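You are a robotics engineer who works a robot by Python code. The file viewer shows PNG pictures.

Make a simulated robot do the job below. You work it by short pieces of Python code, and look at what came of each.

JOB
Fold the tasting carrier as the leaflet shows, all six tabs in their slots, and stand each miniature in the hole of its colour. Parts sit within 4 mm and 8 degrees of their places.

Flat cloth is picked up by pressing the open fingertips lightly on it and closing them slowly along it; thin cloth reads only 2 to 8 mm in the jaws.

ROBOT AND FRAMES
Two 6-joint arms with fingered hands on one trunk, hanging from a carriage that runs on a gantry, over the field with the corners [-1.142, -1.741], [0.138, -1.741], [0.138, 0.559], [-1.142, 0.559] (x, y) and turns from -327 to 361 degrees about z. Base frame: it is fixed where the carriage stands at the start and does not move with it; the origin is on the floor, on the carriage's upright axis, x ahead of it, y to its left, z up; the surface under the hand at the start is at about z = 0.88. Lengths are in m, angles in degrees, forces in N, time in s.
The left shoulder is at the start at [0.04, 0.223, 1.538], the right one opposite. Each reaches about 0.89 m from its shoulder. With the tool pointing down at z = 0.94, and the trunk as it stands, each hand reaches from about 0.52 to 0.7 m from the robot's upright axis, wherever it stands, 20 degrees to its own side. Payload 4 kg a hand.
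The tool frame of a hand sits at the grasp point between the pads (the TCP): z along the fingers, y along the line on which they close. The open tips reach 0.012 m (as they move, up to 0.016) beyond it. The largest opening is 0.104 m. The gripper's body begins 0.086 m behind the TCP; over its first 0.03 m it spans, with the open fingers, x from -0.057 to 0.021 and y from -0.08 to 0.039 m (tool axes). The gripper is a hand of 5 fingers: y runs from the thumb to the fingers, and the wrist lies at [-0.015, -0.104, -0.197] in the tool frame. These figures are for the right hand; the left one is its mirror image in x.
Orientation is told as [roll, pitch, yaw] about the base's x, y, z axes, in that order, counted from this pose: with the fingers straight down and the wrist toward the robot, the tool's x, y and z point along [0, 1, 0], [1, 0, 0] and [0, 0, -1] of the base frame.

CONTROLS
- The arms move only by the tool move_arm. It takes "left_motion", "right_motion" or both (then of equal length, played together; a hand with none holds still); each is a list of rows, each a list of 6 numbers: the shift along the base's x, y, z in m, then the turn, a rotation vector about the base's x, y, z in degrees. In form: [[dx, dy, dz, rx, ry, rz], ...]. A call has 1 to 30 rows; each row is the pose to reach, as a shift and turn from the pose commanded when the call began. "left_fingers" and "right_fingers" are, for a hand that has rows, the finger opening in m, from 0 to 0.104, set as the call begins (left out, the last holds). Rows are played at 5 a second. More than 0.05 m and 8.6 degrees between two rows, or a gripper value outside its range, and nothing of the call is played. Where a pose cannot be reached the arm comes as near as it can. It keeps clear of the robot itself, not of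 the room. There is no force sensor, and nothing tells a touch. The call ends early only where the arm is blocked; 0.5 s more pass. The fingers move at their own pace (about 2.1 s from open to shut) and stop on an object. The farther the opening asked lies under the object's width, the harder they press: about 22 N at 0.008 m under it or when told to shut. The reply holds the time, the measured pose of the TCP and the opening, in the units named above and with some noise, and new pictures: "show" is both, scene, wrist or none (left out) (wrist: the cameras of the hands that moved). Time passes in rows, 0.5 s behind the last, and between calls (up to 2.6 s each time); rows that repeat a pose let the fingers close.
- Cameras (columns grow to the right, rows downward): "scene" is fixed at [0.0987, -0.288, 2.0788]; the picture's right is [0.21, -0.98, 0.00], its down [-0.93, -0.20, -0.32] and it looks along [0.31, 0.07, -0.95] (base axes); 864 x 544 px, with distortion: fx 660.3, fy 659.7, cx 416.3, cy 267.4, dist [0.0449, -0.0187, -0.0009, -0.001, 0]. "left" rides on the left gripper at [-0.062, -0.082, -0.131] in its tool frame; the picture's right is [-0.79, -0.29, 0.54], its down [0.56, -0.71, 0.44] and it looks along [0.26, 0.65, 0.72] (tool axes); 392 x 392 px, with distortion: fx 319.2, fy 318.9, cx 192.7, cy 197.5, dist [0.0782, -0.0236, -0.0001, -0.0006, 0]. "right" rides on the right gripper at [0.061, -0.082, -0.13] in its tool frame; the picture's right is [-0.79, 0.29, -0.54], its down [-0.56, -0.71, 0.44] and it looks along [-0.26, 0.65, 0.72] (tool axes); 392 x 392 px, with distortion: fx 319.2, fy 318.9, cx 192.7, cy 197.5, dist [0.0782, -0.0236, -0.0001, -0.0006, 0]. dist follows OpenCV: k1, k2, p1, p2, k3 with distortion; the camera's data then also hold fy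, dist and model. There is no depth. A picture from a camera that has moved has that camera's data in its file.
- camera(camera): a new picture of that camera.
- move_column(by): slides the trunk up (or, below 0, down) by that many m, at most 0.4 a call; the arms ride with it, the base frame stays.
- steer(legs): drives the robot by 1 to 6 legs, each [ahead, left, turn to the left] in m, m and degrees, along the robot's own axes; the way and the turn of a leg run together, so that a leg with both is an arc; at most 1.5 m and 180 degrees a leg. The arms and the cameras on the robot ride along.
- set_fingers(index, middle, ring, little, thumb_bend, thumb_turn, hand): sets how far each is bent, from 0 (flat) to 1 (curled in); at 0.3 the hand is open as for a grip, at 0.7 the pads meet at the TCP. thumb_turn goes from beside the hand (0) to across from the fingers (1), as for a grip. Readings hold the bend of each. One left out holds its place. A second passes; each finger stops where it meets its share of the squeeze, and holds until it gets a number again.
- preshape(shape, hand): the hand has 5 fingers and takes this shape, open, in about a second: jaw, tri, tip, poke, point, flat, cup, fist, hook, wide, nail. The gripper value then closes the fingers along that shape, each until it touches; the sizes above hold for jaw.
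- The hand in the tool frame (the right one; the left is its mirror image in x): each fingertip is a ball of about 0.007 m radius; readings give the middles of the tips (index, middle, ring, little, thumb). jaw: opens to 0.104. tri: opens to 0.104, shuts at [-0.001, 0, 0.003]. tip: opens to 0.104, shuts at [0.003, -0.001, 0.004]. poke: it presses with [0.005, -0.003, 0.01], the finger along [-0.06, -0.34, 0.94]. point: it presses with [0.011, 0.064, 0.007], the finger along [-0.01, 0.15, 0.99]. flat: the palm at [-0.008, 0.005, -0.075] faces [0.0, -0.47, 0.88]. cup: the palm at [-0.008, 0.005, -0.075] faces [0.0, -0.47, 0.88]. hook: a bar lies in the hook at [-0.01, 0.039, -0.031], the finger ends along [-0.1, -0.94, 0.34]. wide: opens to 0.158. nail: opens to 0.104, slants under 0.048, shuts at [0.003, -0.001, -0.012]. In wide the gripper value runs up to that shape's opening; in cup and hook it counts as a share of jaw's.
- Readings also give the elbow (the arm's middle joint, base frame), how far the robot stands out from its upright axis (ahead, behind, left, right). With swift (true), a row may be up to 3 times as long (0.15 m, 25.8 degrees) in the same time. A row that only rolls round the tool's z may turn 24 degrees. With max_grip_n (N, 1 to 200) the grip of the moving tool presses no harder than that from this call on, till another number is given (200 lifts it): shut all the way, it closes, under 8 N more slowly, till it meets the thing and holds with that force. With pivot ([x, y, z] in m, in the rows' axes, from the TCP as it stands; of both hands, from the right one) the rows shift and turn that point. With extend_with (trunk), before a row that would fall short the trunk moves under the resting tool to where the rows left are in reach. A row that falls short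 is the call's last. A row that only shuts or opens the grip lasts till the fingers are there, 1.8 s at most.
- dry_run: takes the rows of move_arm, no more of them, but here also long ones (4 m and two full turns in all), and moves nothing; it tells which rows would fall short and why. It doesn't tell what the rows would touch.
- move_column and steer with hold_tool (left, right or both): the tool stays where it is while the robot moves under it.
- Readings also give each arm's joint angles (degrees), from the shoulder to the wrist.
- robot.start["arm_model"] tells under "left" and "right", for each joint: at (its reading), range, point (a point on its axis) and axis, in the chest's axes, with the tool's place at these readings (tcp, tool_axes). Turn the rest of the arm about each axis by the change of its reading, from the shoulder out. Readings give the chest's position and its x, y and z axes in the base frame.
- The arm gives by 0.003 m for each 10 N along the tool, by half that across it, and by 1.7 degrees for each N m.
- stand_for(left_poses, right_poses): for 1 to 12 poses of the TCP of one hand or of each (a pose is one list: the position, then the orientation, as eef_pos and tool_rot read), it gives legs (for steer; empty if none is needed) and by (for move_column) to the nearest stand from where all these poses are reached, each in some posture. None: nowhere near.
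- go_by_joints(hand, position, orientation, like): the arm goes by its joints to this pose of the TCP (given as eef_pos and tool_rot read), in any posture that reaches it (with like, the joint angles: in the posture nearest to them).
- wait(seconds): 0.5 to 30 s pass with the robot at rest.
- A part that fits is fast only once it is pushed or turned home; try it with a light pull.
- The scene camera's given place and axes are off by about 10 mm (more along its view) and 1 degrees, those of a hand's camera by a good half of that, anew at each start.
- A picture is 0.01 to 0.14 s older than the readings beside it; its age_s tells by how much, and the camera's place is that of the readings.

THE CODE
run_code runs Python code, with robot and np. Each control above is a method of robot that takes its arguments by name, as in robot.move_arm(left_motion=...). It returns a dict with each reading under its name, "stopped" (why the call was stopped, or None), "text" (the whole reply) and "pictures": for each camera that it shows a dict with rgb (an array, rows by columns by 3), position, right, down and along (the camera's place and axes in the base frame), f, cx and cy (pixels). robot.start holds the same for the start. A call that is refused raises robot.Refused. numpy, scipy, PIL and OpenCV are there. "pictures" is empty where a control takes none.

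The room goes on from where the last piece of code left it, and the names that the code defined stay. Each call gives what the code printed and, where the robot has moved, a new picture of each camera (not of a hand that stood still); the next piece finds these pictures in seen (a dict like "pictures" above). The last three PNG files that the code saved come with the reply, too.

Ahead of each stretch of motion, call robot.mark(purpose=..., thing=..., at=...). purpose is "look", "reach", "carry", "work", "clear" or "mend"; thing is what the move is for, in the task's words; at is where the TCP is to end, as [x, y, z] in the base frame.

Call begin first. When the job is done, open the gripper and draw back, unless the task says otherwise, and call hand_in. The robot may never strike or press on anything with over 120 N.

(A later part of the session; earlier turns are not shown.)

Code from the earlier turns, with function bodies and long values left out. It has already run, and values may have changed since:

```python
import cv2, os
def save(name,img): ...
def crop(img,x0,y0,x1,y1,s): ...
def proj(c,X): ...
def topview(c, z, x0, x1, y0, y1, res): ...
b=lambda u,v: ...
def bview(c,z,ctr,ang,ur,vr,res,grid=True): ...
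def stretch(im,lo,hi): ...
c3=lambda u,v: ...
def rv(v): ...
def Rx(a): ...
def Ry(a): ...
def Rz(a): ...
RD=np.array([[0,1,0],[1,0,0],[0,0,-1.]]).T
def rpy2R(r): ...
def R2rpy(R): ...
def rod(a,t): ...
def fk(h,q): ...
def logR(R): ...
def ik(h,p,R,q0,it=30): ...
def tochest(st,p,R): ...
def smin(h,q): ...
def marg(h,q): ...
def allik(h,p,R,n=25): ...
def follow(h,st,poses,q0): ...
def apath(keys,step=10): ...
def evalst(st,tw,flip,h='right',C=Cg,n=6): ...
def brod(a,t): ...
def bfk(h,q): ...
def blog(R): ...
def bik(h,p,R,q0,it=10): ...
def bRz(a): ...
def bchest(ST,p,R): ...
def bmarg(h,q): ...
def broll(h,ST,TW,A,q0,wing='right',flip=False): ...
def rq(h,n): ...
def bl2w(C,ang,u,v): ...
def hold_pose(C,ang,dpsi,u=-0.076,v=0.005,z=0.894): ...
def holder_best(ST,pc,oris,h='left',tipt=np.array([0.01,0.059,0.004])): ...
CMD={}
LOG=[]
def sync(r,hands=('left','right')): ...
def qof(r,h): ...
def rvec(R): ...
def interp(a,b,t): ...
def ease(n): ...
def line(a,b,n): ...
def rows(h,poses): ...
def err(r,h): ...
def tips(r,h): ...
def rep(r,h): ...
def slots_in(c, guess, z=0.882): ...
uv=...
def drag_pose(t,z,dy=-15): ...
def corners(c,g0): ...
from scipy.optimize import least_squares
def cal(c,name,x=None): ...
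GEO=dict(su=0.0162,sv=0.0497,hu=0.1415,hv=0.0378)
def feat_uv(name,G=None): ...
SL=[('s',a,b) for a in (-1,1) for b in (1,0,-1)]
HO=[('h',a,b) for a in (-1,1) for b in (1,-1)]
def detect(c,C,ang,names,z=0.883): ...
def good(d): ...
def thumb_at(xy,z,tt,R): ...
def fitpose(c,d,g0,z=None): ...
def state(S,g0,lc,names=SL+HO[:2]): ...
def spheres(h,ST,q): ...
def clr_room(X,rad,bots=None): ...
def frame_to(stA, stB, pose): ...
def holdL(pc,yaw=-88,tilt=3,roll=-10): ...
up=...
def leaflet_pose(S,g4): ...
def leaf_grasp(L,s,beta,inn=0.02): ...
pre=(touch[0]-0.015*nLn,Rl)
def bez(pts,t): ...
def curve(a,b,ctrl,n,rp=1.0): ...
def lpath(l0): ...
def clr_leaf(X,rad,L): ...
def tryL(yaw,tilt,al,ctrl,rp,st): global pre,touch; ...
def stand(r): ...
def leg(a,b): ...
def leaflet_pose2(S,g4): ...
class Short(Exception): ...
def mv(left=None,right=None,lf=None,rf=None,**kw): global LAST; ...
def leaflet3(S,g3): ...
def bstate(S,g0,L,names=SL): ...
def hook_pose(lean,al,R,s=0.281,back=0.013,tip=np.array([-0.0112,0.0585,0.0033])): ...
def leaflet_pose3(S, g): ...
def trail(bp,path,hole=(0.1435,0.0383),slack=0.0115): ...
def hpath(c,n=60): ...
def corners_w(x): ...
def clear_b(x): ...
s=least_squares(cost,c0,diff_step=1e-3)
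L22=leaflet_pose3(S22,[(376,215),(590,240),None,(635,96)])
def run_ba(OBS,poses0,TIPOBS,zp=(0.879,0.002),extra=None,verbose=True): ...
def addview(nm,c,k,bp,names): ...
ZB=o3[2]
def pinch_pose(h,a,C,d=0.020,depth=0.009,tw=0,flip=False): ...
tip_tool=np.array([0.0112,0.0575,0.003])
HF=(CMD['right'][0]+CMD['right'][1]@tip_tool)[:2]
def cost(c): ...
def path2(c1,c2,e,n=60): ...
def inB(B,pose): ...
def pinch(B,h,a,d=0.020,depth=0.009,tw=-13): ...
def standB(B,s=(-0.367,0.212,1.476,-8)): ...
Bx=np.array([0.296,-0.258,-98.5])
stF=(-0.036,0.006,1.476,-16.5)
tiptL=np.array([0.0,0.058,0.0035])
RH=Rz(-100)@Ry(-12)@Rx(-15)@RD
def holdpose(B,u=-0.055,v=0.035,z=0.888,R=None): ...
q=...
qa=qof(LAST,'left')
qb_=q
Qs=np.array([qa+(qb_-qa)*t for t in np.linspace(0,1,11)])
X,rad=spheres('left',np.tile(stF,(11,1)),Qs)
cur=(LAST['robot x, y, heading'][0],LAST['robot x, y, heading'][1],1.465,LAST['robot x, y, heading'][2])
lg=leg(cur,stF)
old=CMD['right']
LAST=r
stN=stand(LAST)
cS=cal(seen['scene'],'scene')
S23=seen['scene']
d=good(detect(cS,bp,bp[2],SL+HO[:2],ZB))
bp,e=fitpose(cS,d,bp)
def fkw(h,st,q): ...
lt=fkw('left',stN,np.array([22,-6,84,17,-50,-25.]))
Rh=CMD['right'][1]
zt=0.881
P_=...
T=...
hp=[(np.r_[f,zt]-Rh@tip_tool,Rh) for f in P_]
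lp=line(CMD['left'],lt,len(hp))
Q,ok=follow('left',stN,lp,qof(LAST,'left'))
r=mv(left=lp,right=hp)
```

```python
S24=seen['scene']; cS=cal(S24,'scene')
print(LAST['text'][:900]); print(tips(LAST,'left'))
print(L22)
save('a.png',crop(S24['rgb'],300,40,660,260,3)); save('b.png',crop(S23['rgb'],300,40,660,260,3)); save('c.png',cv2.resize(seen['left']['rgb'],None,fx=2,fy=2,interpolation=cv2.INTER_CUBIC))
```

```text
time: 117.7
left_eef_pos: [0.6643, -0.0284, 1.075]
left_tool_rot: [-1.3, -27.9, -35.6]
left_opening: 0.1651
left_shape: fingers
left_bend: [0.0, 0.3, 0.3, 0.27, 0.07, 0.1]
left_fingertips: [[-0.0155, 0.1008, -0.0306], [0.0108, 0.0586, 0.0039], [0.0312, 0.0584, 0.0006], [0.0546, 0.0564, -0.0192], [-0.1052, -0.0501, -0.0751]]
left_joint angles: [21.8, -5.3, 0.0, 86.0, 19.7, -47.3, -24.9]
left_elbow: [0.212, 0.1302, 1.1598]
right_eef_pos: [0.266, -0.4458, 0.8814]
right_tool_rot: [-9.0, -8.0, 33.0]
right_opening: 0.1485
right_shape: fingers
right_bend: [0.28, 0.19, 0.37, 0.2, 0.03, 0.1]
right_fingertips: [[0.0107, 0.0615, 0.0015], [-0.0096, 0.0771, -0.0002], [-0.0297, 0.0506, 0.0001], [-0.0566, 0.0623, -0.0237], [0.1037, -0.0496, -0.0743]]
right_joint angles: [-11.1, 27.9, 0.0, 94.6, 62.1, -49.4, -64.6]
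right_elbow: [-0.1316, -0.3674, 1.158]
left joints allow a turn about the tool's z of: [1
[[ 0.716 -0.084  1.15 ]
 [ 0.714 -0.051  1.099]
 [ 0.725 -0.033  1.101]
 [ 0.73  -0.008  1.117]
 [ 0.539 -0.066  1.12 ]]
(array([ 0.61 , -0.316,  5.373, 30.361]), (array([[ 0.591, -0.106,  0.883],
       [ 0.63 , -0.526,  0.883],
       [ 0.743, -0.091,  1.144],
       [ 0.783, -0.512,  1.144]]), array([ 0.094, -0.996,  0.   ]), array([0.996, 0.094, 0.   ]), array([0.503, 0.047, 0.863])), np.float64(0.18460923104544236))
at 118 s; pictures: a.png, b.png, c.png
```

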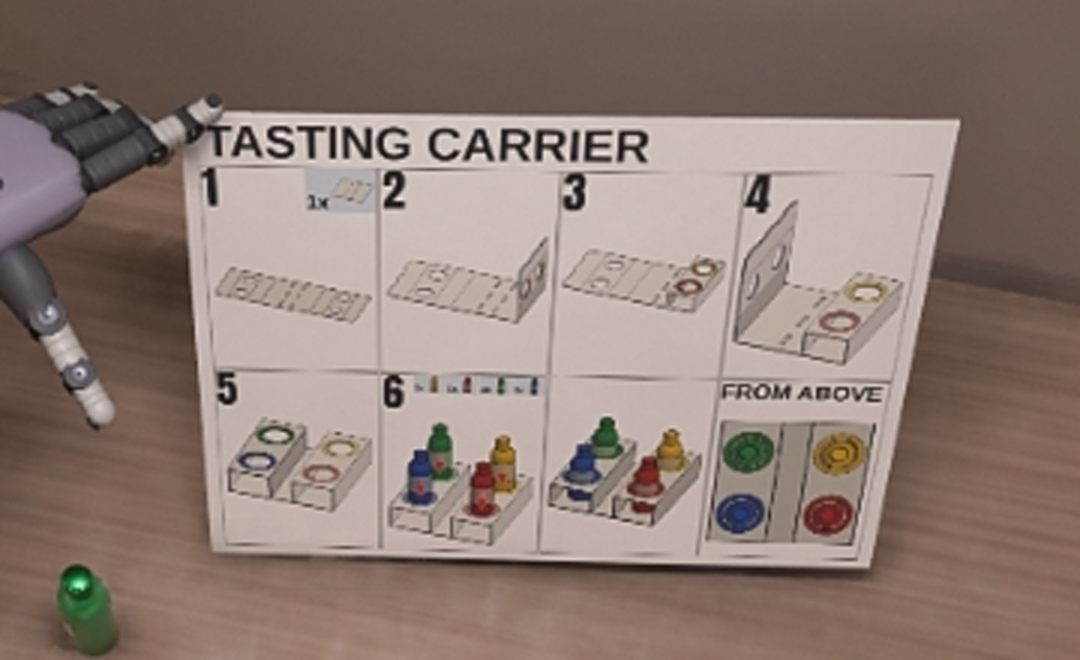

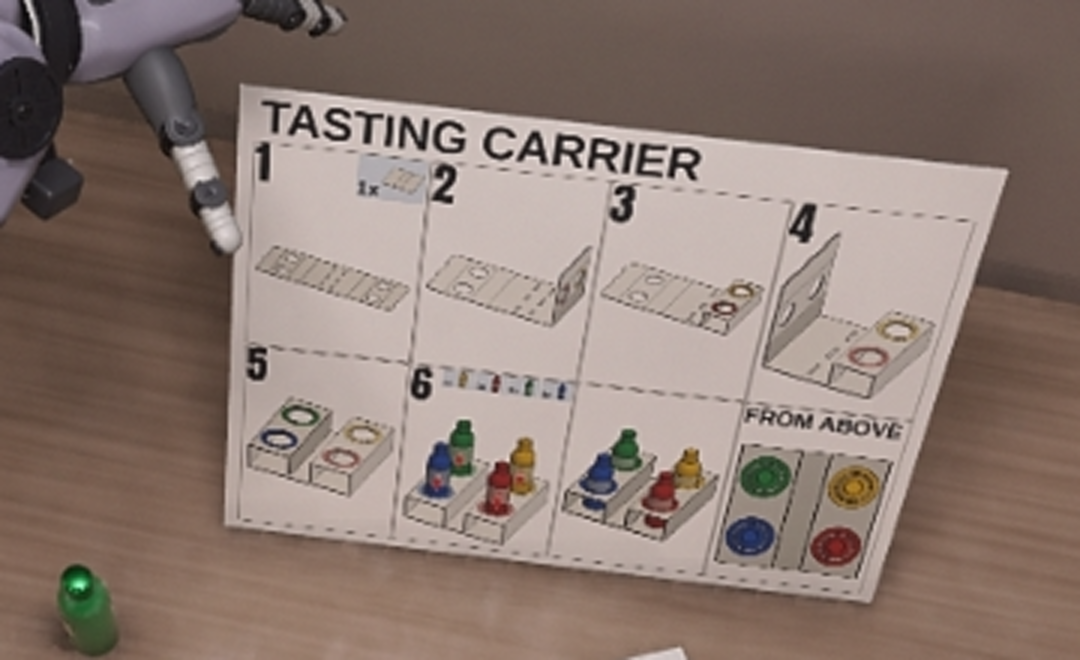

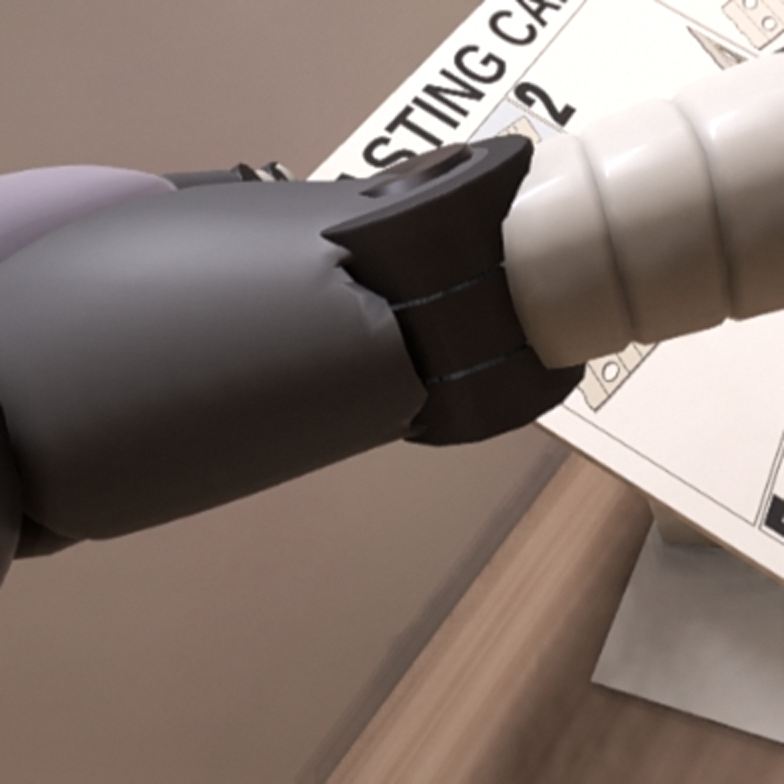

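```python
uv=corners(S24,[(370.7,223.7),(590,229),(619.7,80)]); print(uv)
P0=L22[1][0]; ctr=P0[:2].mean(0)
def pts6(x): return (P0-ctr)@rv(x[3:]).T+ctr+x[:3]
uvtop=np.array([[400.,77.3]])
def f6(x):
    Pp=pts6(x); pr=proj(cS,Pp)
    return np.r_[(pr[[0,1,3]]-uv).ravel(),x[:3]*5]
s=least_squares(f6,np.zeros(6),x_scale=[.001]*3+[.2]*3); print(s.x,s.fun.round(2)); print(pts6(s.x)); print(proj(cS,pts6(s.x)))
print([ (p[0].round(3)) for p in lp])
```

```text
Traceback (most recent call last):
  File "code89", line 1, in <module>
    uv=corners(S24,[(370.7,223.7),(590,229),(619.7,80)]); print(uv)
  File "code19", line 7, in corners
    p=np.array(g0,np.float32).reshape(-1,1,2); return cv2.cornerSubPix(g(c),p,(3,3),(-1,-1),(3,30,0.01)).reshape(-1,2)
                                                                       ~^^^
TypeError: 'numpy.ndarray' object is not callable
at 118 s; pictures: none, as the robot has not moved
```

```python
def gray(c): return cv2.cvtColor(c['rgb'],cv2.COLOR_RGB2GRAY)
def corners(c,g0):
    p=np.array(g0,np.float32).reshape(-1,1,2); return cv2.cornerSubPix(gray(c),p,(3,3),(-1,-1),(3,30,0.01)).reshape(-1,2)
uv=corners(S24,[(370.7,223.7),(590,229),(619.7,80)]); print(uv)
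P0=L22[1][0]; ctr=P0[:2].mean(0)
def pts6(x): return (P0-ctr)@rv(x[3:]).T+ctr+x[:3]
def f6(x):
    Pp=pts6(x); pr=proj(cS,Pp)
    return np.r_[(pr[[0,1,3]]-uv).ravel(),x[:3]*5]
s=least_squares(f6,np.zeros(6),x_scale=[.001]*3+[.2]*3); print(s.x,s.fun.round(2)); print(pts6(s.x)); print(proj(cS,pts6(s.x)))
print([ (p[0].round(3)) for p in lp])
```

```text
[[370.505 223.315]
 [589.099 228.902]
 [619.599  79.549]]
[-0.001  0.005  0.008 -2.745 -0.425  4.719] [ 0.    0.   -0.    0.   -0.    0.   -0.01  0.02  0.04]
[[ 0.572 -0.104  0.881]
 [ 0.646 -0.519  0.901]
 [ 0.72  -0.064  1.142]
 [ 0.794 -0.48   1.162]]
[[370.506 223.315]
 [589.098 228.902]
 [359.932  76.263]
 [619.598  79.549]]
[array([ 0.727, -0.093,  1.155]), array([ 0.723, -0.09 ,  1.149]), array([ 0.718, -0.085,  1.142]), array([ 0.712, -0.08 ,  1.134]), array([ 0.706, -0.074,  1.125]), array([ 0.699, -0.068,  1.115]), array([ 0.692, -0.062,  1.105]), array([ 0.684, -0.055,  1.095]), array([ 0.678, -0.049,  1.086]), array([ 0.671, -0.043,  1.077]), array([ 0.665, -0.038,  1.069]), array([ 0.66 , -0.034,  1.061]), array([ 0.656, -0.03 ,  1.056]), array([ 0.653, -0.027,  1.051])]
at 118 s; pictures: none, as the robot has not moved
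```

```python
g_=np.array([0.30,-0.257,-98.])
for it in range(2):
    d=good(detect(cS,g_,g_[2],SL+HO[:2],ZB)); g_,e=fitpose(cS,d,g_); print(list(d),g_,e)
bp=g_
robot.mark(purpose='mend',thing='leaflet',at=[0.665,-0.036,1.175])
a=CMD['left']
ps=[(np.array(p),a[1]) for p in [(0.656,-0.031,1.059),(0.659,-0.035,1.067),(0.662,-0.039,1.075),(0.664,-0.042,1.085),(0.665,-0.043,1.098),(0.665,-0.043,1.113),(0.665,-0.042,1.13),(0.665,-0.04,1.148),(0.665,-0.038,1.165),(0.665,-0.036,1.175)]]
Q,ok=follow('left',stN,ps,qof(LAST,'left')); print(ok,Q[:,1].min())
r=mv(left=ps); rep(r,'left'); print(r['left_bend'])
```

```text
[('s', -1, 1), ('s', 1, 1), ('h', -1, 1)] [  0.304  -0.258 -96.246] 0.22528407115846028
[('s', -1, 1), ('s', 1, 1), ('h', -1, 1)] [  0.304  -0.258 -96.243] 0.2696473388399401
True -8.227087610978526
t 120.2 left [0.6661, -0.0347, 1.1765] [-0.5, -23.1, -36.8] err [ 1.1  1.3  1.5 -0.1 -0.1 -0.1] open 0.1477 q [30.5, -7.7, 0.0, 93.6, 12.1, -67.1, -18.6] tipz [1.197 1.196 1.199 1.216 1.227]
[0.3, 0.3, 0.3, 0.27, 0.07, 0.1]
at 120 s; pictures: scene, left
```

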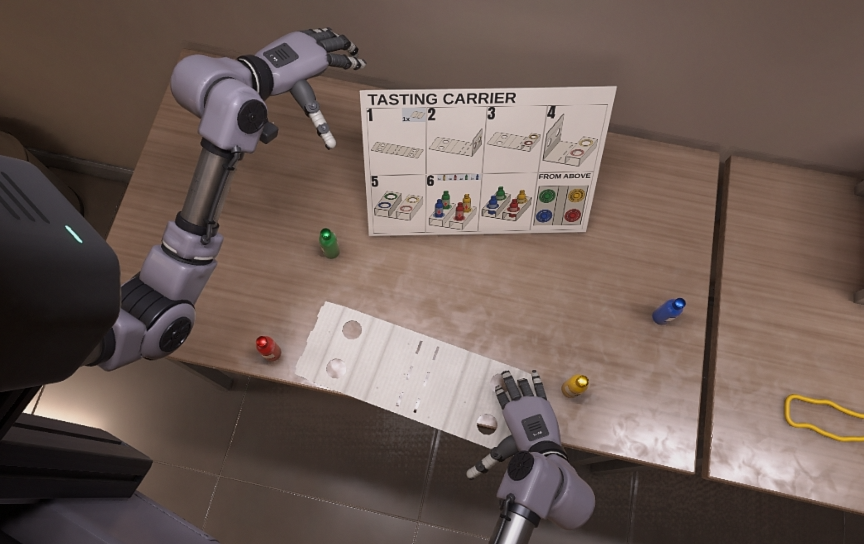

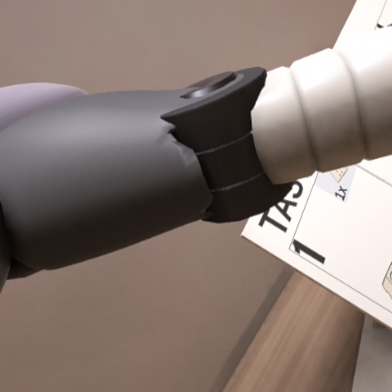

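```python
S25=seen['scene']; cS=cal(S25,'scene')
L25=leaflet_pose3(S25,[(368.5,235.5),(586,232),(360.5,90),(617.5,86)]); print(L25[0],L25[1][0],L25[2])
# home pose for comparison
def lpts(x):
    R=Rz(x[2])@Ry(x[3]); t=R@[0,-1,0]; up=R@[0,0,1]; b=np.array([x[0],x[1],0.8826]); return b, b+up*.15, b+R@[0.1,0,0]
print([np.linalg.norm(a-b).round(3) for a,b in zip(lpts(L25[0]),lpts([0.623,-0.310,11,30]))])
g_=bp.copy()
d=detect(cS,g_,g_[2],SL+HO,ZB); print({k:np.round(v[1],1) for k,v in d.items()})
save('bv.png',bview(cS,ZB,bp[:2],bp[2],(-0.26,0.28),(-0.12,0.11),0.0004))
```

```text
[ 0.597 -0.311 13.931 30.049] [[ 0.546 -0.106  0.883]
 [ 0.647 -0.516  0.883]
 [ 0.693 -0.07   1.145]
 [ 0.795 -0.48   1.145]] 0.3215055256451933
[np.float64(0.027), np.float64(0.027), np.float64(0.028)]
{('s', -1, 1): array([ 6.6, 26.4]), ('s', -1, 0): array([ 6.9, 12.6]), ('s', -1, -1): array([22.2,  7.8]), ('s', 1, 1): array([ 6.6, 27.3]), ('s', 1, 0): array([12.3, 14.7]), ('s', 1, -1): array([22.2,  6.3]), ('h', -1, 1): array([37.8, 37.5]), ('h', -1, -1): array([32.4, 41.1]), ('h', 1, 1): array([41.1, 52.2]), ('h', 1, -1): array([52.2, 52.2])}
at 120 s; pictures: bv.png
```

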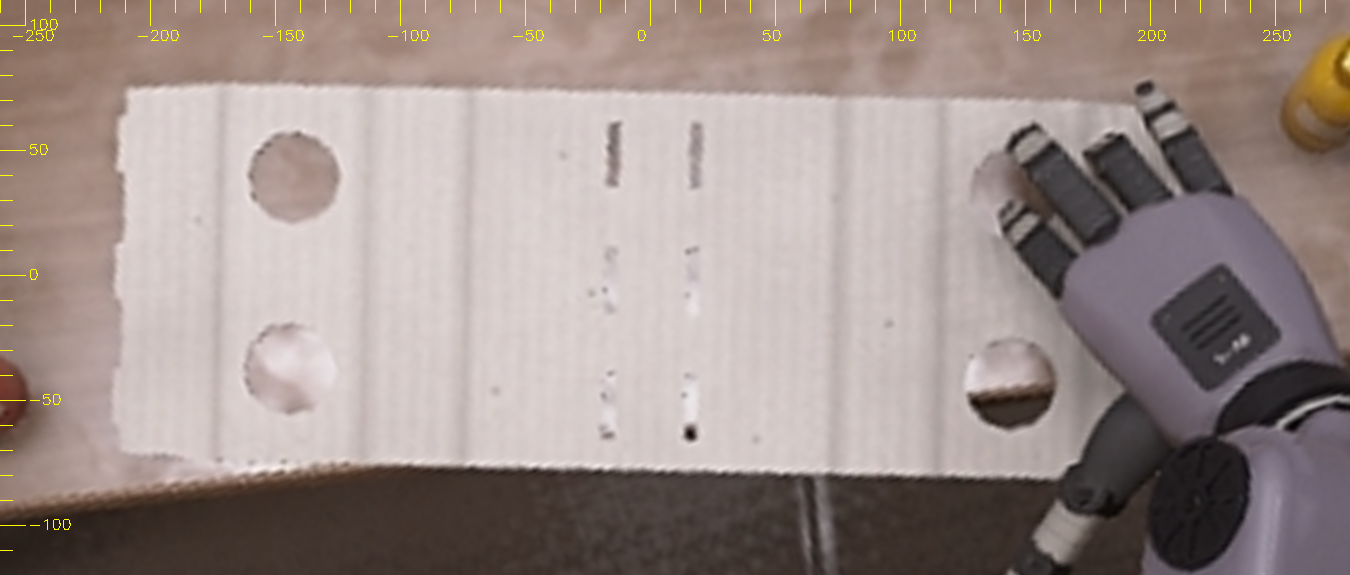

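```python
def sample(c,X):
    uv=proj(c,X.reshape(-1,3)).astype(np.float32)
    im=c['rgb'].astype(np.float32).mean(2)
    out=np.concatenate([cv2.remap(im,uv[i:i+30000,0][None],uv[i:i+30000,1][None],cv2.INTER_CUBIC)[0] for i in range(0,len(uv),30000)])
    return out.reshape(X.shape[:-1])
def edge_v(c,B,u0,u1,v,sgn,z=None,w=0.007):
    z=z or ZB; vs=np.arange(v-w,v+w,0.0001); us=np.linspace(u0,u1,25)
    X=np.array([[np.r_[bl2w(B,B[2],u_,v_),z] for v_ in vs] for u_ in us]); pr=sample(c,X).mean(0)
    gr=-sgn*np.gradient(np.convolve(pr,np.ones(9)/9,'same')); gr[:8]=gr[-8:]=0; i=gr.argmax(); m=(gr>0.5*gr[i])&(abs(vs-vs[i])<0.003)
    return (vs[m]*gr[m]).sum()/gr[m].sum(),gr[i]
def line_u(c,B,u,v0,v1,z=None,w=0.008):
    z=z or ZB; us=np.arange(u-w,u+w,0.0001); vs=np.linspace(v0,v1,25)
    X=np.array([[np.r_[bl2w(B,B[2],u_,v_),z] for u_ in us] for v_ in vs]); pr=sample(c,X).mean(0)
    dk=np.percentile(pr,75)-pr; i=dk.argmax(); m=(dk>0.4*dk[i])&(abs(us-us[i])<0.005)
    return (us[m]*dk[m]).sum()/dk[m].sum(),dk[i]
def fitB(c,B,far=((-.16,-.12),(-.1,-.06),(-.04,0),(.02,.06),(.08,.12)),near=((-.06,-.02),(0,.04),(.07,.11)),sl=(-1,1),verbose=True):
    B=np.array(B,float)
    for it in range(2):
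        E=[((a+b)/2,1,edge_v(c,B,a,b,0.0755,1)[0]) for a,b in far]+[((a+b)/2,-1,edge_v(c,B,a,b,-0.0755,-1)[0]) for a,b in near]
        E=np.array(E); A=np.c_[np.ones(len(E)),E[:,0],E[:,1]]; x=np.linalg.lstsq(A,E[:,2],rcond=None)[0]
        du=np.mean([line_u(c,B,s_*GEO['su'],0.041,0.060)[0]-s_*GEO['su'] for s_ in sl])+x[1]*0.0505
        B=np.r_[bl2w(B,B[2],du,x[0]),B[2]+np.degrees(x[1])]
    if verbose: print('B',B.round(4),'halfwidth',x[2].round(4),'res',((A@x-E[:,2])*1000).round(2))
    return B
bp=fitB(cS,bp); print(bp.round(4)); print(fitB(cal(S24,'scene'),bp))
print([round(line_u(cS,bp,u,-0.01,0.01)[0],4) for u in (-.172,-.115,-.074,.074,.115)])
FT=np.array([[0.011,0.058,0.003],[-0.01,0.059,0.004],[-0.031,0.059,0],[-0.055,0.055,-0.018],[0,-0.06,0.002],[0.012,0.062,-0.03],[-0.03,0.064,-0.03],[-0.05,0.05,-0.05]])
def allsph(h,st,Q,ft=None):
    Q=np.atleast_2d(Q); ST=np.tile(st,(len(Q),1)); X,rad=spheres(h,ST,Q); p,R,_,_=bfk(h,Q)
    F=(FT*[1 if h=='right' else -1,1,1]) if ft is None else np.array(ft)
    Y=p[:,None]+np.einsum('nij,kj->nki',R,F); Y=Y@Rz(st[3]).T+np.array(st[:3])
    return np.concatenate([X,Y],1),np.r_[rad,np.full(len(F),0.011)]
def clr_leaf2(X,rad,L=None):
    Pq,t,n,up=(L or L25)[1]; f=np.cross(up,t); d=X-Pq[0]; a=d@t; s=d@up
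    return (np.sqrt((d@f)**2+np.maximum(np.maximum(-a,a-0.422),0)**2+np.maximum(s-0.303,0)**2)-rad).min(-1)
def jline(h,st,qa,qb,n=11,ft=None):
    Qs=np.array([qa+(qb-qa)*t for t in np.linspace(0,1,n)]); X,rad=allsph(h,st,Qs,ft)
    for q_,x_,c1,c2 in zip(Qs,X,clr_room(X,rad),clr_leaf2(X,rad)):
        p,R=fkw(h,st,q_); print(q_.round(0),p,'room',round(c1,3),'leaf',round(c2,3),'xmax',x_[:,0].max().round(3))
RH=Rz(-100)@Ry(-10)@Rx(-15)@RD
hp_=holdpose(bp,z=0.888+0.07); qL,ok=ik('left',*tochest(stN,*hp_),np.array([22,-7,40,-136,75,87.]),40); print(qL,ok)
jline('left',stN,qof(LAST,'left'),qL)
```

```text
B [  0.301  -0.259 -97.431] halfwidth 0.0756 res [ 0.02  0.02 -0.02 -0.12  0.11  0.02  0.02 -0.03]
[  0.301  -0.259 -97.431]
B [  0.303  -0.258 -96.308] halfwidth 0.0756 res [-0.04  0.07 -0.03 -0.1   0.1   0.07 -0.03 -0.04]
[  0.303  -0.258 -96.308]
[np.float64(-0.1737), np.float64(-0.1141), np.float64(-0.0744), np.float64(0.0747), np.float64(0.1151)]
[  15.483   -9.403   65.681 -140.38    88.531   99.67 ] True
[ 30.  -8.  94.  12. -67. -19.] [ 0.665 -0.035  1.176] room 0.169 leaf 0.041 xmax 0.734
[ 29.  -8.  91.  -3. -52.  -7.] [0.706 0.005 1.19 ] room 0.166 leaf 0.089 xmax 0.764
[ 27.  -8.  88. -18. -36.   5.] [0.729 0.031 1.219] room 0.164 leaf 0.106 xmax 0.777
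[ 26.  -8.  85. -34. -20.  17.] [0.735 0.032 1.255] room 0.157 leaf 0.117 xmax 0.771
[ 24.  -8.  82. -49.  -5.  29.] [0.723 0.002 1.283] room 0.145 leaf 0.109 xmax 0.75
[ 23.  -9.  80. -64.  11.  41.] [ 0.696 -0.054  1.287] room 0.133 leaf 0.084 xmax 0.717
[ 21.  -9.  77. -79.  26.  52.] [ 0.652 -0.12   1.257] room 0.122 leaf 0.064 xmax 0.672
[ 20.  -9.  74. -95.  42.  64.] [ 0.593 -0.177  1.194] room 0.111 leaf 0.085 xmax 0.621
[  18.   -9.   71. -110.   57.   76.] [ 0.52  -0.206  1.109] room 0.102 leaf 0.11 xmax 0.559
[  17.   -9.   68. -125.   73.   88.] [ 0.437 -0.197  1.021] room 0.081 leaf 0.137 xmax 0.484
[  15.   -9.   66. -140.   89.  100.] [ 0.354 -0.152  0.951] room 0.051 leaf 0.158 xmax 0.45
at 120 s; pictures: none, as the robot has not moved
```

```python
keys2=[(0,0,0),(6,14,2),(26,24,6),(75,32,33),(98,52,93),(91,80,99),(90,90,90)]
for tw_ in (-13,-17,-21):
    A_=[np.array([0,0,6.])]+apath(keys2)[2:]
    ps=[pinch(bp,'right',a,tw=tw_) for a in A_]
    q0,ok=ik('right',*tochest(stN,*ps[0]),np.array([-29,19,96,141,17,48.]),40)
    Q,ok=follow('right',stN,ps,q0); print(tw_,ok,Q[0].round(0),Q[-1].round(0),'min',Q.min(0).round(0),'max',Q.max(0).round(0),'smin',min(smin('right',q) for q in Q).round(3),'dq',np.abs(np.diff(Q,axis=0)).max(0).round(0))
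tw_=-15
pp=pinch(bp,'right',np.array([0,0,8.]),tw=tw_); pre=(pp[0]-pp[1][:,2]*0.06,pp[1]); qR,ok=ik('right',*tochest(stN,*pre),np.array([-29,19,96,141,17,48.]),40); print(pre[0],qR,ok)
up=(CMD['right'][0]+[-0.035,0,0.07],Rz(33)@Ry(-20)@Rx(-9)@RD); qu,ok=ik('right',*tochest(stN,*up),qof(LAST,'right')); print(ok)
jline('right',stN,qu,qR)
```

```text
Traceback (most recent call last):
  File "code94", line 6, in <module>
    Q,ok=follow('right',stN,ps,q0); print(tw_,ok,Q[0].round(0),Q[-1].round(0),'min',Q.min(0).round(0),'max',Q.max(0).round(0),'smin',min(smin('right',q) for q in Q).round(3),'dq',np.abs(np.diff(Q,axis=0)).max(0).round(0))
                                                 ~^^^
IndexError: index 0 is out of bounds for axis 0 with size 0
at 120 s; pictures: none, as the robot has not moved
```

```python
for tw_ in (-13,-17,-21,-25):
    o=[]
    for ph in (0,3,6,9,12,15,20):
        pp=pinch(bp,'right',np.array([0,0,ph*1.]),tw=tw_); q0,ok=ik('right',*tochest(stN,*pp),np.array([-29,19,96,141,17,48.]),60)
        pre=(pp[0]-pp[1][:,2]*0.05,pp[1]); q1,ok1=ik('right',*tochest(stN,*pre),q0,60)
        o.append((ph,ok,int(q0[3]),int(q0[4]),ok1,int(q1[3]),int(q1[4])))
    print(tw_,o)
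    A_=apath(keys2)[2:]
    ps=[pinch(bp,'right',a,tw=tw_) for a in A_]
    q0,ok=ik('right',*tochest(stN,*ps[0]),np.array([-29,19,96,141,17,48.]),40)
    Q,ok=follow('right',stN,ps,q0); print('   ',ok,A_[0],Q[0].round(0),Q[-1].round(0),'min',Q.min(0).round(0),'max',Q.max(0).round(0),'smin',min(smin('right',q) for q in Q).round(3),'dq',np.abs(np.diff(Q,axis=0)).max(0).round(0))
```

```text
-13 [(0, False, 164, 7, False, 164, 8), (3, False, 164, 10, True, 156, 10), (6, False, 164, 12, True, 149, 12), (9, True, 156, 13, True, 143, 13), (12, True, 150, 15, True, 137, 14), (15, True, 143, 16, True, 131, 15), (20, True, 133, 17, True, 121, 17)]
    True [4.    9.333 1.333] [-30.  21.  99. 148.  18.  43.] [-26.   9.  73. -58.  54. -38.] min [-32.  -8.  48. -59.  18. -38.] max [-13.  21. 104. 148.  94.  66.] smin 0.04 dq [ 2.  5.  5. 18.  7.  7.]
-17 [(0, False, 164, 13, True, 157, 13), (3, True, 162, 14, True, 150, 14), (6, True, 155, 16, True, 144, 15), (9, True, 149, 17, True, 138, 16), (12, True, 143, 18, True, 131, 17), (15, True, 137, 19, True, 125, 18), (20, True, 127, 20, True, 115, 19)]
    True [4.    9.333 1.333] [-30.  18. 100. 142.  21.  48.] [-27.  10.  76. -62.  51. -31.] min [-31.  -8.  45. -63.  21. -31.] max [-11.  18. 102. 142.  97.  71.] smin 0.041 dq [ 2.  5.  5. 17.  7.  7.]
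-21 [(0, True, 162, 17, True, 151, 17), (3, True, 155, 18, True, 145, 18), (6, True, 149, 19, True, 139, 19), (9, True, 143, 20, True, 133, 19), (12, True, 137, 21, True, 127, 20), (15, True, 131, 22, True, 120, 21), (20, True, 121, 23, True, 109, 22)]
    True [4.    9.333 1.333] [-29.  16. 100. 136.  24.  53.] [-27.  11.  79. -66.  49. -24.] min [-30.  -8.  42. -67.  24. -24.] max [ -9.  16. 101. 136. 100.  76.] smin 0.044 dq [ 2.  5.  6. 17.  8.  7.]
-25 [(0, True, 156, 21, True, 147, 21), (3, True, 150, 22, True, 141, 21), (6, True, 144, 23, True, 135, 22), (9, True, 138, 23, True, 129, 22), (12, True, 132, 24, True, 122, 23), (15, True, 126, 24, True, 116, 23), (20, True, 115, 25, True, 104, 24)]
    True [4.    9.333 1.333] [-28.  13. 100. 131.  27.  57.] [-28.  12.  81. -71.  47. -16.] min [-29.  -8.  37. -72.  27. -16.] max [ -7.  13. 100. 131. 103.  81.] smin 0.045 dq [ 2.  4.  6. 17.  8.  7.]
at 120 s; pictures: none, as the robot has not moved
```

```python
TWs=-16
pp=pinch(bp,'right',np.array([0,0,8.]),tw=TWs); pre=(pp[0]-pp[1][:,2]*0.055,pp[1]); qR,ok=ik('right',*tochest(stN,*pre),np.array([-29,19,96,141,17,48.]),40); print(pre[0],qR,ok)
up=(CMD['right'][0]+[-0.06,0,0.06],Rz(25)@Ry(-25)@Rx(-9)@RD); qu,ok=ik('right',*tochest(stN,*up),qof(LAST,'right')); print(ok)
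jline('right',stN,qu,qR)
ps=curve(CMD['right'],up,[CMD['right'][0]+[0.002,0,0.04]],6)
Q,ok=follow('right',stN,ps,qof(LAST,'right')); X,rad=allsph('right',stN,Q); print(np.c_[Q.round(0),clr_room(X,rad),[p[0] for p in ps]])
```

```text
[ 0.161 -0.419  0.879] [-36.238  19.753  99.757 140.077  15.667  56.688] True
True
[-33.  51. 105. 117. -19. -90.] [ 0.198 -0.448  0.939] room 0.071 leaf 0.343 xmax 0.258
[-33.  48. 104. 119. -16. -75.] [ 0.199 -0.433  0.934] room 0.068 leaf 0.339 xmax 0.256
[-33.  45. 104. 122. -12. -61.] [ 0.201 -0.421  0.932] room 0.055 leaf 0.336 xmax 0.255
[-34.  42. 103. 124.  -9. -46.] [ 0.204 -0.412  0.931] room 0.037 leaf 0.335 xmax 0.256
[-34.  39. 103. 126.  -5. -31.] [ 0.207 -0.406  0.93 ] room 0.023 leaf 0.334 xmax 0.252
[-35.  35. 102. 129.  -2. -17.] [ 0.209 -0.405  0.929] room 0.01 leaf 0.335 xmax 0.245
[-35.  32. 102. 131.   2.  -2.] [ 0.207 -0.407  0.926] room 0.01 leaf 0.336 xmax 0.233
[-35.  29. 101. 133.   5.  13.] [ 0.202 -0.411  0.92 ] room 0.014 leaf 0.334 xmax 0.217
[-36.  26. 101. 135.   9.  27.] [ 0.193 -0.416  0.91 ] room 0.028 leaf 0.333 xmax 0.199
[-36.  23. 100. 138.  12.  42.] [ 0.179 -0.419  0.896] room 0.044 leaf 0.331 xmax 0.183
[-36.  20. 100. 140.  16.  57.] [ 0.161 -0.419  0.879] room 0.054 leaf 0.33 xmax 0.173
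[[-13.     30.     96.     64.    -47.    -64.      0.004   0.258  -0.448   0.888]
 [-16.     32.     99.     69.    -43.    -63.      0.02    0.254  -0.448   0.9  ]
 [-20.     36.    102.     75.    -37.    -64.      0.036   0.244  -0.448   0.914]
 [-25.     41.    104.     85.    -30.    -68.      0.05    0.229  -0.448   0.925]
 [-30.     47.    105.     99.    -23.    -76.      0.063   0.212  -0.448   0.934]
 [-33.     51.    105.    117.    -19.    -90.      0.071   0.198  -0.448   0.939]]
at 120 s; pictures: none, as the robot has not moved
```

```python
def clr_blank(X,rad,B):
    a=np.radians(B[2]); d=X[...,:2]-B[:2]; u=np.abs(d@[np.cos(a),np.sin(a)])-0.2135; v=np.abs(d@[-np.sin(a),np.cos(a)])-0.0756
    return (np.sqrt(np.maximum(u,0)**2+np.maximum(v,0)**2+(X[...,2]-0.878)**2)-rad).min(-1)
pre=(pp[0]-pp[1][:,2]*0.06,pp[1]); qR,ok=ik('right',*tochest(stN,*pre),qR,40)
for off,Ru in (([-0.09,0.02,0.07],Rz(15)@Ry(-25)@Rx(-9)@RD),([-0.10,0.03,0.06],Rz(5)@Ry(-25)@Rx(-5)@RD),([-0.08,0.03,0.09],Rz(5)@Ry(-30)@Rx(-5)@RD)):
    up=(CMD['right'][0]+off,Ru)
    ps=curve(CMD['right'],up,[CMD['right'][0]+[0.002,0,0.05]],7)
    Q,ok=follow('right',stN,ps,qof(LAST,'right')); print(ok,Q[-1].round(0),np.abs(np.diff(Q,axis=0)).max(0).round(0))
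    qu=Q[-1]; Qs=np.array([qu+(qR-qu)*t for t in np.linspace(0,1,15)]); X,rad=allsph('right',stN,Qs); print(np.minimum(clr_blank(X,rad,bp),clr_room(X,rad)))
```

```text
True [-44.  45. 116.  74.  -5. -51.] [7. 3. 4. 4. 9. 4.]
[0.08  0.078 0.07  0.059 0.047 0.035 0.022 0.01  0.002 0.002 0.001 0.006 0.022 0.042 0.059]
True [-45.  34. 115.  47.  -5. -28.] [7. 2. 4. 5. 9. 7.]
[0.071 0.067 0.058 0.047 0.036 0.025 0.014 0.006 0.006 0.002 0.005 0.01  0.025 0.043 0.059]
True [-45.  35. 117.  46.  -2. -25.] [7. 2. 5. 7. 9. 8.]
[0.084 0.082 0.08  0.072 0.056 0.039 0.026 0.015 0.005 0.005 0.002 0.008 0.023 0.042 0.059]
at 120 s; pictures: none, as the robot has not moved
```

```python
up=(CMD['right'][0]+[-0.07,0.0,0.07],Rz(25)@Ry(-22)@Rx(-9)@RD)
ps=curve(CMD['right'],up,[CMD['right'][0]+[0.002,0,0.05]],6)
Q,ok=follow('right',stN,ps,qof(LAST,'right')); print(ok,Q[-1].round(0),np.abs(np.diff(Q,axis=0)).max(0).round(0)); qu=Q[-1]
for back,dz in ((0.06,0.0),(0.08,0.0),(0.09,0.01),(0.10,0.0)):
    pre=(pp[0]-pp[1][:,2]*back+[0,0,dz],pp[1]); qR,ok=ik('right',*tochest(stN,*pre),qR,40)
    Qs=np.array([qu+(qR-qu)*t for t in np.linspace(0,1,15)]); X,rad=allsph('right',stN,Qs); print(back,ok,qR.round(0),np.minimum(clr_blank(X,rad,bp),clr_room(X,rad)))
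```

```text
True [-37.  54. 110. 104. -15. -76.] [ 6.  6.  4. 16.  8. 11.]
0.06 True [-37.  20. 100. 139.  16.  58.] [ 0.065  0.064  0.065  0.06   0.049  0.037  0.02   0.004 -0.001 -0.008 -0.01  -0.007  0.014  0.038  0.059]
0.08 True [-40.  19. 101. 133.  15.  63.] [ 0.065  0.065  0.067  0.058  0.046  0.032  0.015  0.007 -0.004  0.    -0.001  0.007  0.028  0.052  0.074]
0.09 True [-42.  19. 104. 133.  16.  63.] [0.065 0.066 0.069 0.059 0.048 0.033 0.017 0.011 0.001 0.004 0.005 0.014 0.032 0.054 0.075]
0.1 True [-42.  18. 103. 127.  15.  68.] [0.065 0.066 0.066 0.055 0.043 0.028 0.013 0.004 0.001 0.002 0.009 0.022 0.044 0.067 0.089]
at 120 s; pictures: none, as the robot has not moved
```

```python
res_=[]
for off in ([-0.07,0,0.07],[-0.10,0,0.07],[-0.12,0.0,0.06],[-0.10,0,0.10],[-0.10,-0.03,0.08]):
  for Ru_ in ((25,-22,-9),(33,-10,-9),(33,0,-9),(15,-10,-9)):
    up=(CMD['right'][0]+off,Rz(Ru_[0])@Ry(Ru_[1])@Rx(Ru_[2])@RD)
    ps=curve(CMD['right'],up,[CMD['right'][0]+[0.002,0,0.05]],6)
    Q,ok=follow('right',stN,ps,qof(LAST,'right'))
    if not ok: continue
    qu=Q[-1]
    for back,dz in ((0.07,0.0),(0.08,0.02),(0.09,0.03)):
        pre=(pp[0]-pp[1][:,2]*back+[0,0,dz],pp[1]); qR,ok=ik('right',*tochest(stN,*pre),np.array([-40,19,101,133,15,63.]),40)
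        Qs=np.array([qu+(qR-qu)*t for t in np.linspace(0,1,15)]); X,rad=allsph('right',stN,Qs)
        c_=np.minimum(clr_blank(X,rad,bp),clr_room(X,rad))
        res_.append((c_.min().round(3),off,Ru_,back,dz,qu.round(0)))
for x in sorted(res_,key=lambda x:-x[0])[:25]: print(x)
```

```text
(np.float64(0.026), [-0.1, 0, 0.1], (33, -10, -9), 0.09, 0.03, array([-47.,  66., 120.,  71., -14., -41.]))
(np.float64(0.024), [-0.1, 0, 0.1], (15, -10, -9), 0.09, 0.03, array([-47.,  50., 121.,  27., -19.,  -2.]))
(np.float64(0.023), [-0.12, 0.0, 0.06], (15, -10, -9), 0.09, 0.03, array([-45.,  44., 116.,  37., -18., -18.]))
(np.float64(0.022), [-0.12, 0.0, 0.06], (25, -22, -9), 0.09, 0.03, array([ -43.,   63.,  103.,  158.,  -17., -125.]))
(np.float64(0.021), [-0.1, -0.03, 0.08], (15, -10, -9), 0.09, 0.03, array([-44.,  51., 115.,  39., -17., -12.]))
(np.float64(0.02), [-0.12, 0.0, 0.06], (33, -10, -9), 0.09, 0.03, array([-43.,  58., 115.,  82., -20., -59.]))
(np.float64(0.018), [-0.1, 0, 0.07], (25, -22, -9), 0.09, 0.03, array([ -41.,   63.,  106.,  146.,  -14., -112.]))
(np.float64(0.018), [-0.1, 0, 0.1], (33, -10, -9), 0.08, 0.02, array([-47.,  66., 120.,  71., -14., -41.]))
(np.float64(0.018), [-0.1, -0.03, 0.08], (25, -22, -9), 0.09, 0.03, array([ -41.,   68.,  101.,  162.,  -18., -123.]))
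(np.float64(0.017), [-0.1, 0, 0.07], (15, -10, -9), 0.09, 0.03, array([-42.,  43., 117.,  37., -22., -17.]))
(np.float64(0.017), [-0.12, 0.0, 0.06], (25, -22, -9), 0.08, 0.02, array([ -43.,   63.,  103.,  158.,  -17., -125.]))
(np.float64(0.017), [-0.1, -0.03, 0.08], (33, -10, -9), 0.09, 0.03, array([-41.,  65., 113.,  92., -19., -62.]))
(np.float64(0.016), [-0.1, 0, 0.1], (33, 0, -9), 0.09, 0.03, array([-41.,  59., 123.,  53., -33., -29.]))
(np.float64(0.016), [-0.1, 0, 0.1], (15, -10, -9), 0.08, 0.02, array([-47.,  50., 121.,  27., -19.,  -2.]))
(np.float64(0.015), [-0.1, 0, 0.07], (33, -10, -9), 0.09, 0.03, array([-40.,  56., 115.,  77., -24., -54.]))
(np.float64(0.015), [-0.12, 0.0, 0.06], (15, -10, -9), 0.08, 0.02, array([-45.,  44., 116.,  37., -18., -18.]))
(np.float64(0.014), [-0.12, 0.0, 0.06], (33, 0, -9), 0.09, 0.03, array([-39.,  51., 118.,  56., -35., -40.]))
(np.float64(0.013), [-0.1, -0.03, 0.08], (33, 0, -9), 0.09, 0.03, array([-37.,  58., 116.,  62., -33., -39.]))
(np.float64(0.013), [-0.1, -0.03, 0.08], (15, -10, -9), 0.08, 0.02, array([-44.,  51., 115.,  39., -17., -12.]))
(np.float64(0.012), [-0.12, 0.0, 0.06], (33, -10, -9), 0.08, 0.02, array([-43.,  58., 115.,  82., -20., -59.]))
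(np.float64(0.011), [-0.1, 0, 0.07], (25, -22, -9), 0.08, 0.02, array([ -41.,   63.,  106.,  146.,  -14., -112.]))
(np.float64(0.011), [-0.1, -0.03, 0.08], (25, -22, -9), 0.08, 0.02, array([ -41.,   68.,  101.,  162.,  -18., -123.]))
(np.float64(0.01), [-0.07, 0, 0.07], (15, -10, -9), 0.09, 0.03, array([-35.,  39., 116.,  40., -29., -22.]))
(np.float64(0.01), [-0.1, 0, 0.07], (33, 0, -9), 0.09, 0.03, array([-36.,  49., 118.,  55., -39., -39.]))
(np.float64(0.01), [-0.1, -0.03, 0.08], (33, -10, -9), 0.08, 0.02, array([-41.,  65., 113.,  92., -19., -62.]))
at 120 s; pictures: none, as the robot has not moved
```

```python
up=(CMD['right'][0]+[-0.09,0,0.10],Rz(30)@Ry(-12)@Rx(-9)@RD)
psU=curve(CMD['right'],up,[CMD['right'][0]+[0.003,0,0.05]],6)
Q,ok=follow('right',stN,psU,qof(LAST,'right')); qu=Q[-1]; print(ok,Q.round(0))
for back,dz in ((0.08,0.05),(0.09,0.06),(0.08,0.07)):
    pre=(pp[0]-pp[1][:,2]*back+[0,0,dz],pp[1]); qR,ok=ik('right',*tochest(stN,*pre),np.array([-40,19,101,133,15,63.]),40)
    Qs=np.array([qu+(qR-qu)*t for t in np.linspace(0,1,15)]); X,rad=allsph('right',stN,Qs)
    print(ok,qR.round(0),np.minimum(clr_blank(X,rad,bp),clr_room(X,rad)))
    psA=curve(pre,pp,[pp[0]-pp[1][:,2]*0.07],7); Q,ok=follow('right',stN,psA,qR); X,rad=allsph('right',stN,Q)
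    print('   ',ok,Q[:,3].max().round(0),Q[:,4].min().round(0),clr_blank(X,rad,bp))
```

```text
True [[-12.  29.  97.  62. -49. -62.]
 [-15.  32. 101.  63. -48. -59.]
 [-20.  37. 107.  65. -44. -55.]
 [-27.  44. 112.  67. -37. -50.]
 [-36.  54. 117.  69. -26. -45.]
 [-45.  62. 120.  68. -15. -39.]]
True [-44.  24. 112. 143.  22.  58.] [0.097 0.1   0.098 0.093 0.086 0.073 0.06  0.049 0.04  0.036 0.03  0.026 0.028 0.035 0.048]
    True 153.0 16.0 [0.049 0.049 0.048 0.047 0.043 0.032 0.021]
True [-47.  25. 115. 142.  23.  59.] [0.097 0.1   0.099 0.095 0.087 0.075 0.063 0.054 0.047 0.044 0.039 0.036 0.038 0.045 0.056]
    True 153.0 16.0 [0.054 0.051 0.049 0.046 0.043 0.033 0.021]
True [-46.  27. 116. 145.  25.  57.] [0.097 0.102 0.102 0.099 0.092 0.081 0.07  0.06  0.051 0.046 0.044 0.038 0.036 0.039 0.047]
    True 153.0 16.0 [0.045 0.043 0.044 0.044 0.042 0.032 0.021]
at 120 s; pictures: none, as the robot has not moved
```

```python
def q7(q): return [float(x) for x in np.r_[q[:2],0,q[2:]]]
def gbj(h,pose,q):
    global LAST
    r=robot.go_by_joints(hand=h,position=[float(x) for x in pose[0]],orientation=[float(x) for x in R2rpy(pose[1])],like=q7(q)); LAST=r; LOG.append(r)
    if r['stopped']: print('STOPPED',r['stopped']); sync(r,[h]); rep(r,h); raise Short()
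    CMD[h]=pose; rep(r,h); return r
pre=(pp[0]-pp[1][:,2]*0.09+[0,0,0.06],pp[1]); qR,ok=ik('right',*tochest(stN,*pre),np.array([-47,25,115,142,23,59.]),40)
robot.mark(purpose='reach',thing='right wing of the carrier',at=[float(x) for x in pp[0]])
r=mv(right=psU,rf=0.104); rep(r,'right')
r=gbj('right',pre,qR)
print(stand(r),r['right_shape'],r['right_bend'])
```

```text
t 121.9 right [0.1703, -0.4461, 0.9803] [-9.0, -12.7, 30.2] err [ 1.9  2.2  1.6  0.4 -0.6  0.2] open 0.098 q [-44.3, 62.2, 0.0, 119.7, 69.6, -14.9, -40.5] tipz [0.988 0.991 0.998 1.018 0.967]
t 124.3 right [0.1283, -0.4049, 0.9373] [105.7, 82.0, -97.8] err [-0.9 -0.1 -0.1  0.   0.  -0.1] open 0.098 q [-46.8, 24.9, 0.0, 114.9, 141.8, 23.3, 58.9] tipz [0.88  0.878 0.875 0.875 0.997]
(-0.0316, 0.0063, 1.4647, np.float64(-16.468756253655492)) jaw [0.3, 0.3, 0.3, 0.31, 0.34, 0.98]
at 124 s; pictures: scene, right
```

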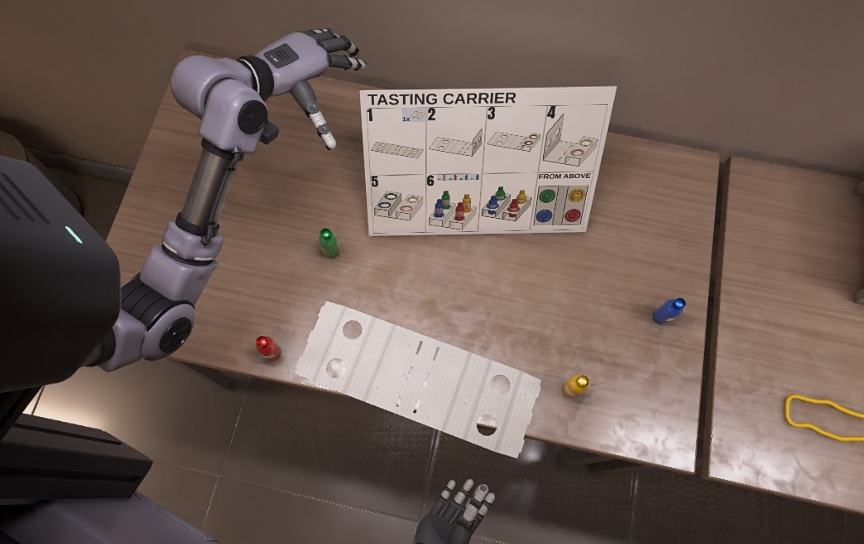

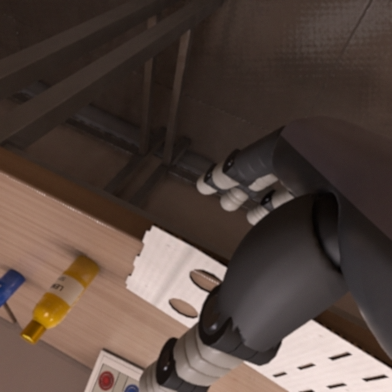

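```python
S26=seen['scene']; V26=seen['right']; bp=fitB(cal(S26,'scene'),bp)
def sf(h,**kw):
    global LAST
    r=robot.set_fingers(hand=h,**kw); LAST=r; LOG.append(r); print('t',r['time'],h,r[h+'_bend'],'open',r[h+'_opening'],r['stopped']); return r
hpU=holdpose(bp,z=0.888+0.065); qL,ok=ik('left',*tochest(stN,*hpU),np.array([15,-9,65,-140,88,100.]),40); print(qL,ok)
robot.mark(purpose='reach',thing='base of the carrier',at=[float(x) for x in holdpose(bp)[0]])
sf('left',thumb_bend=1.0,thumb_turn=1.0)
r=gbj('left',hpU,qL); print(r['left_bend'],r['left_fingertips'],tips(r,'left'),stand(r))
```

```text
B [  0.3    -0.259 -97.876] halfwidth 0.0756 res [-0.02  0.08 -0.03 -0.16  0.12  0.02  0.01 -0.02]
[  15.554   -9.378   64.646 -140.336   87.789   99.053] True
t 125.6 left [0.3, 0.3, 0.3, 0.27, 0.82, 0.42] open 0.0536 None
t 129.8 left [0.3532, -0.1524, 0.9457] [-14.9, -10.0, -99.9] err [-0.2 -0.1 -0.6 -0.  -0.1  0.1] open 0.0274 q [15.5, -9.3, 0.0, 64.7, -140.3, 87.6, 99.0] tipz [0.957 0.949 0.947 0.96  0.985]
[0.28, 0.3, 0.3, 0.27, 0.95, 1.0] [[-0.0115, 0.0611, 0.0021], [0.0108, 0.0586, 0.0039], [0.0312, 0.0584, 0.0006], [0.0546, 0.0564, -0.0192], [-0.0105, 0.0357, -0.0316]] [[ 0.331 -0.21   0.957]
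 [ 0.352 -0.212  0.949]
 [ 0.373 -0.216  0.947]
 [ 0.401 -0.216  0.96 ]
 [ 0.346 -0.181  0.985]] (-0.0315, 0.0064, 1.4647, np.float64(-16.468756253655492))
at 130 s; pictures: scene, left
```

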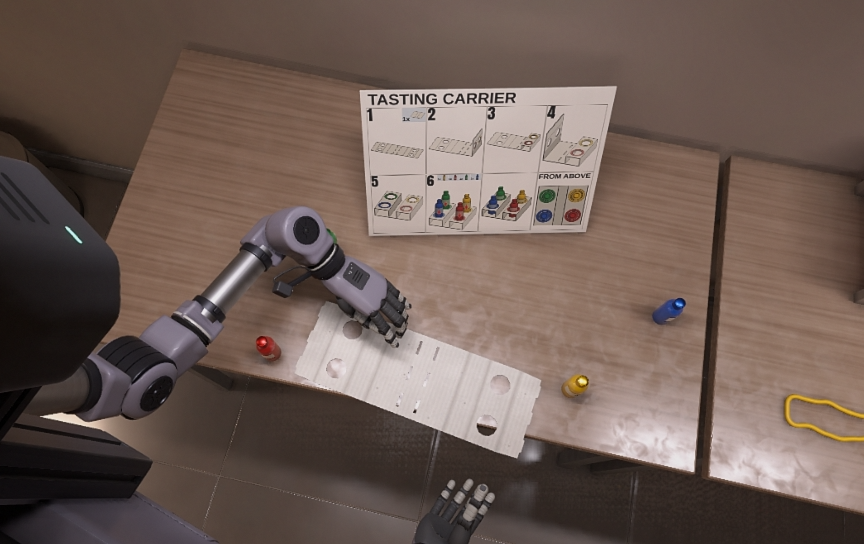

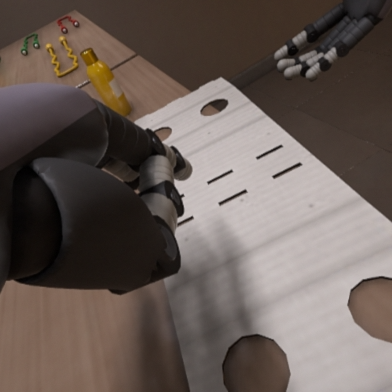

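```python
S27=seen['scene']; W27=seen['left']; bp=fitB(cal(S27,'scene'),bp,far=((-.04,0),(.02,.06),(.08,.12),(.13,.165)),near=((-.06,-.02),(0,.04),(.07,.11),(.13,.165)),sl=(1,))
hz=holdpose(bp,u=-0.055,v=0.024,z=0.8875)
psL=curve(CMD['left'],hz,[hz[0]+[0,0,0.03]],7)
Q,ok=follow('left',stN,psL,qof(LAST,'left')); X,rad=spheres('left',np.tile(stN,(len(Q),1)),Q); print(ok,Q[-1].round(0),Q[:,1].min(),clr_room(X[:,:-1],rad[:-1]))
print('tips',(hz[0]+np.array(LAST['left_fingertips'])@hz[1].T).round(4))
pp=pinch(bp,'right',np.array([0,0,8.]),tw=TWs)
psA=curve(CMD['right'],pp,[pp[0]-pp[1][:,2]*0.07],7); Q,ok=follow('right',stN,psA,qof(LAST,'right')); print(ok,Q[-1].round(0))
print('rtips',(pp[0]+np.array(LAST['right_fingertips'])@pp[1].T).round(4))
```

```text
B [  0.3    -0.259 -97.853] halfwidth 0.0756 res [ 0.02 -0.11  0.16 -0.07  0.01 -0.01 -0.01  0.  ]
True [  17.   -9.   51. -138.   78.   90.] -9.321991609501438 [0.057 0.053 0.048 0.044 0.041 0.039 0.034]
tips [[ 0.321 -0.208  0.892]
 [ 0.342 -0.21   0.884]
 [ 0.362 -0.214  0.882]
 [ 0.39  -0.215  0.895]
 [ 0.335 -0.179  0.92 ]]
True [-29.  21.  95. 152.  17.  46.]
rtips [[ 0.207 -0.459  0.824]
 [ 0.216 -0.441  0.821]
 [ 0.221 -0.42   0.819]
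 [ 0.214 -0.39   0.818]
 [ 0.211 -0.432  0.94 ]]
at 130 s; pictures: none, as the robot has not moved
```

```python
hz=holdpose(bp,u=-0.055,v=0.024,z=0.8895)
psL=curve(CMD['left'],hz,[hz[0]+[0,0,0.03]],7)+[interp(hz,hz,0)]
psL[-2]=(hz[0]+[0,0,0.004],hz[1])
psA=curve(CMD['right'],pp,[pp[0]-pp[1][:,2]*0.07],8)
robot.mark(purpose='reach',thing='right wing and base of the carrier',at=[float(x) for x in pp[0]])
r=mv(left=psL,right=psA); rep(r,'left'); rep(r,'right'); print(r['left_bend'],r['right_bend'])
```

```text
t 131.9 left [0.3445, -0.1519, 0.8838] [-14.4, -11.2, -99.9] err [ 2.1 -1.1  1.  -1.3 -0.4  0.2] open 0.0274 q [16.4, -8.3, 0.0, 51.0, -137.2, 78.2, 89.6] tipz [0.896 0.89  0.888 0.9   0.923]
t 131.9 right [0.2106, -0.4418, 0.8818] [107.2, 82.0, -96.8] err [ 1.  -1.9  1.  -0.  -0.2 -0.1] open 0.098 q [-28.7, 20.9, 0.0, 95.1, 151.9, 16.6, 46.1] tipz [0.825 0.822 0.82  0.819 0.941]
[0.28, 0.3, 0.29, 0.27, 0.95, 1.0] [0.3, 0.3, 0.3, 0.31, 0.34, 0.98]
at 132 s; pictures: scene, right, left
```

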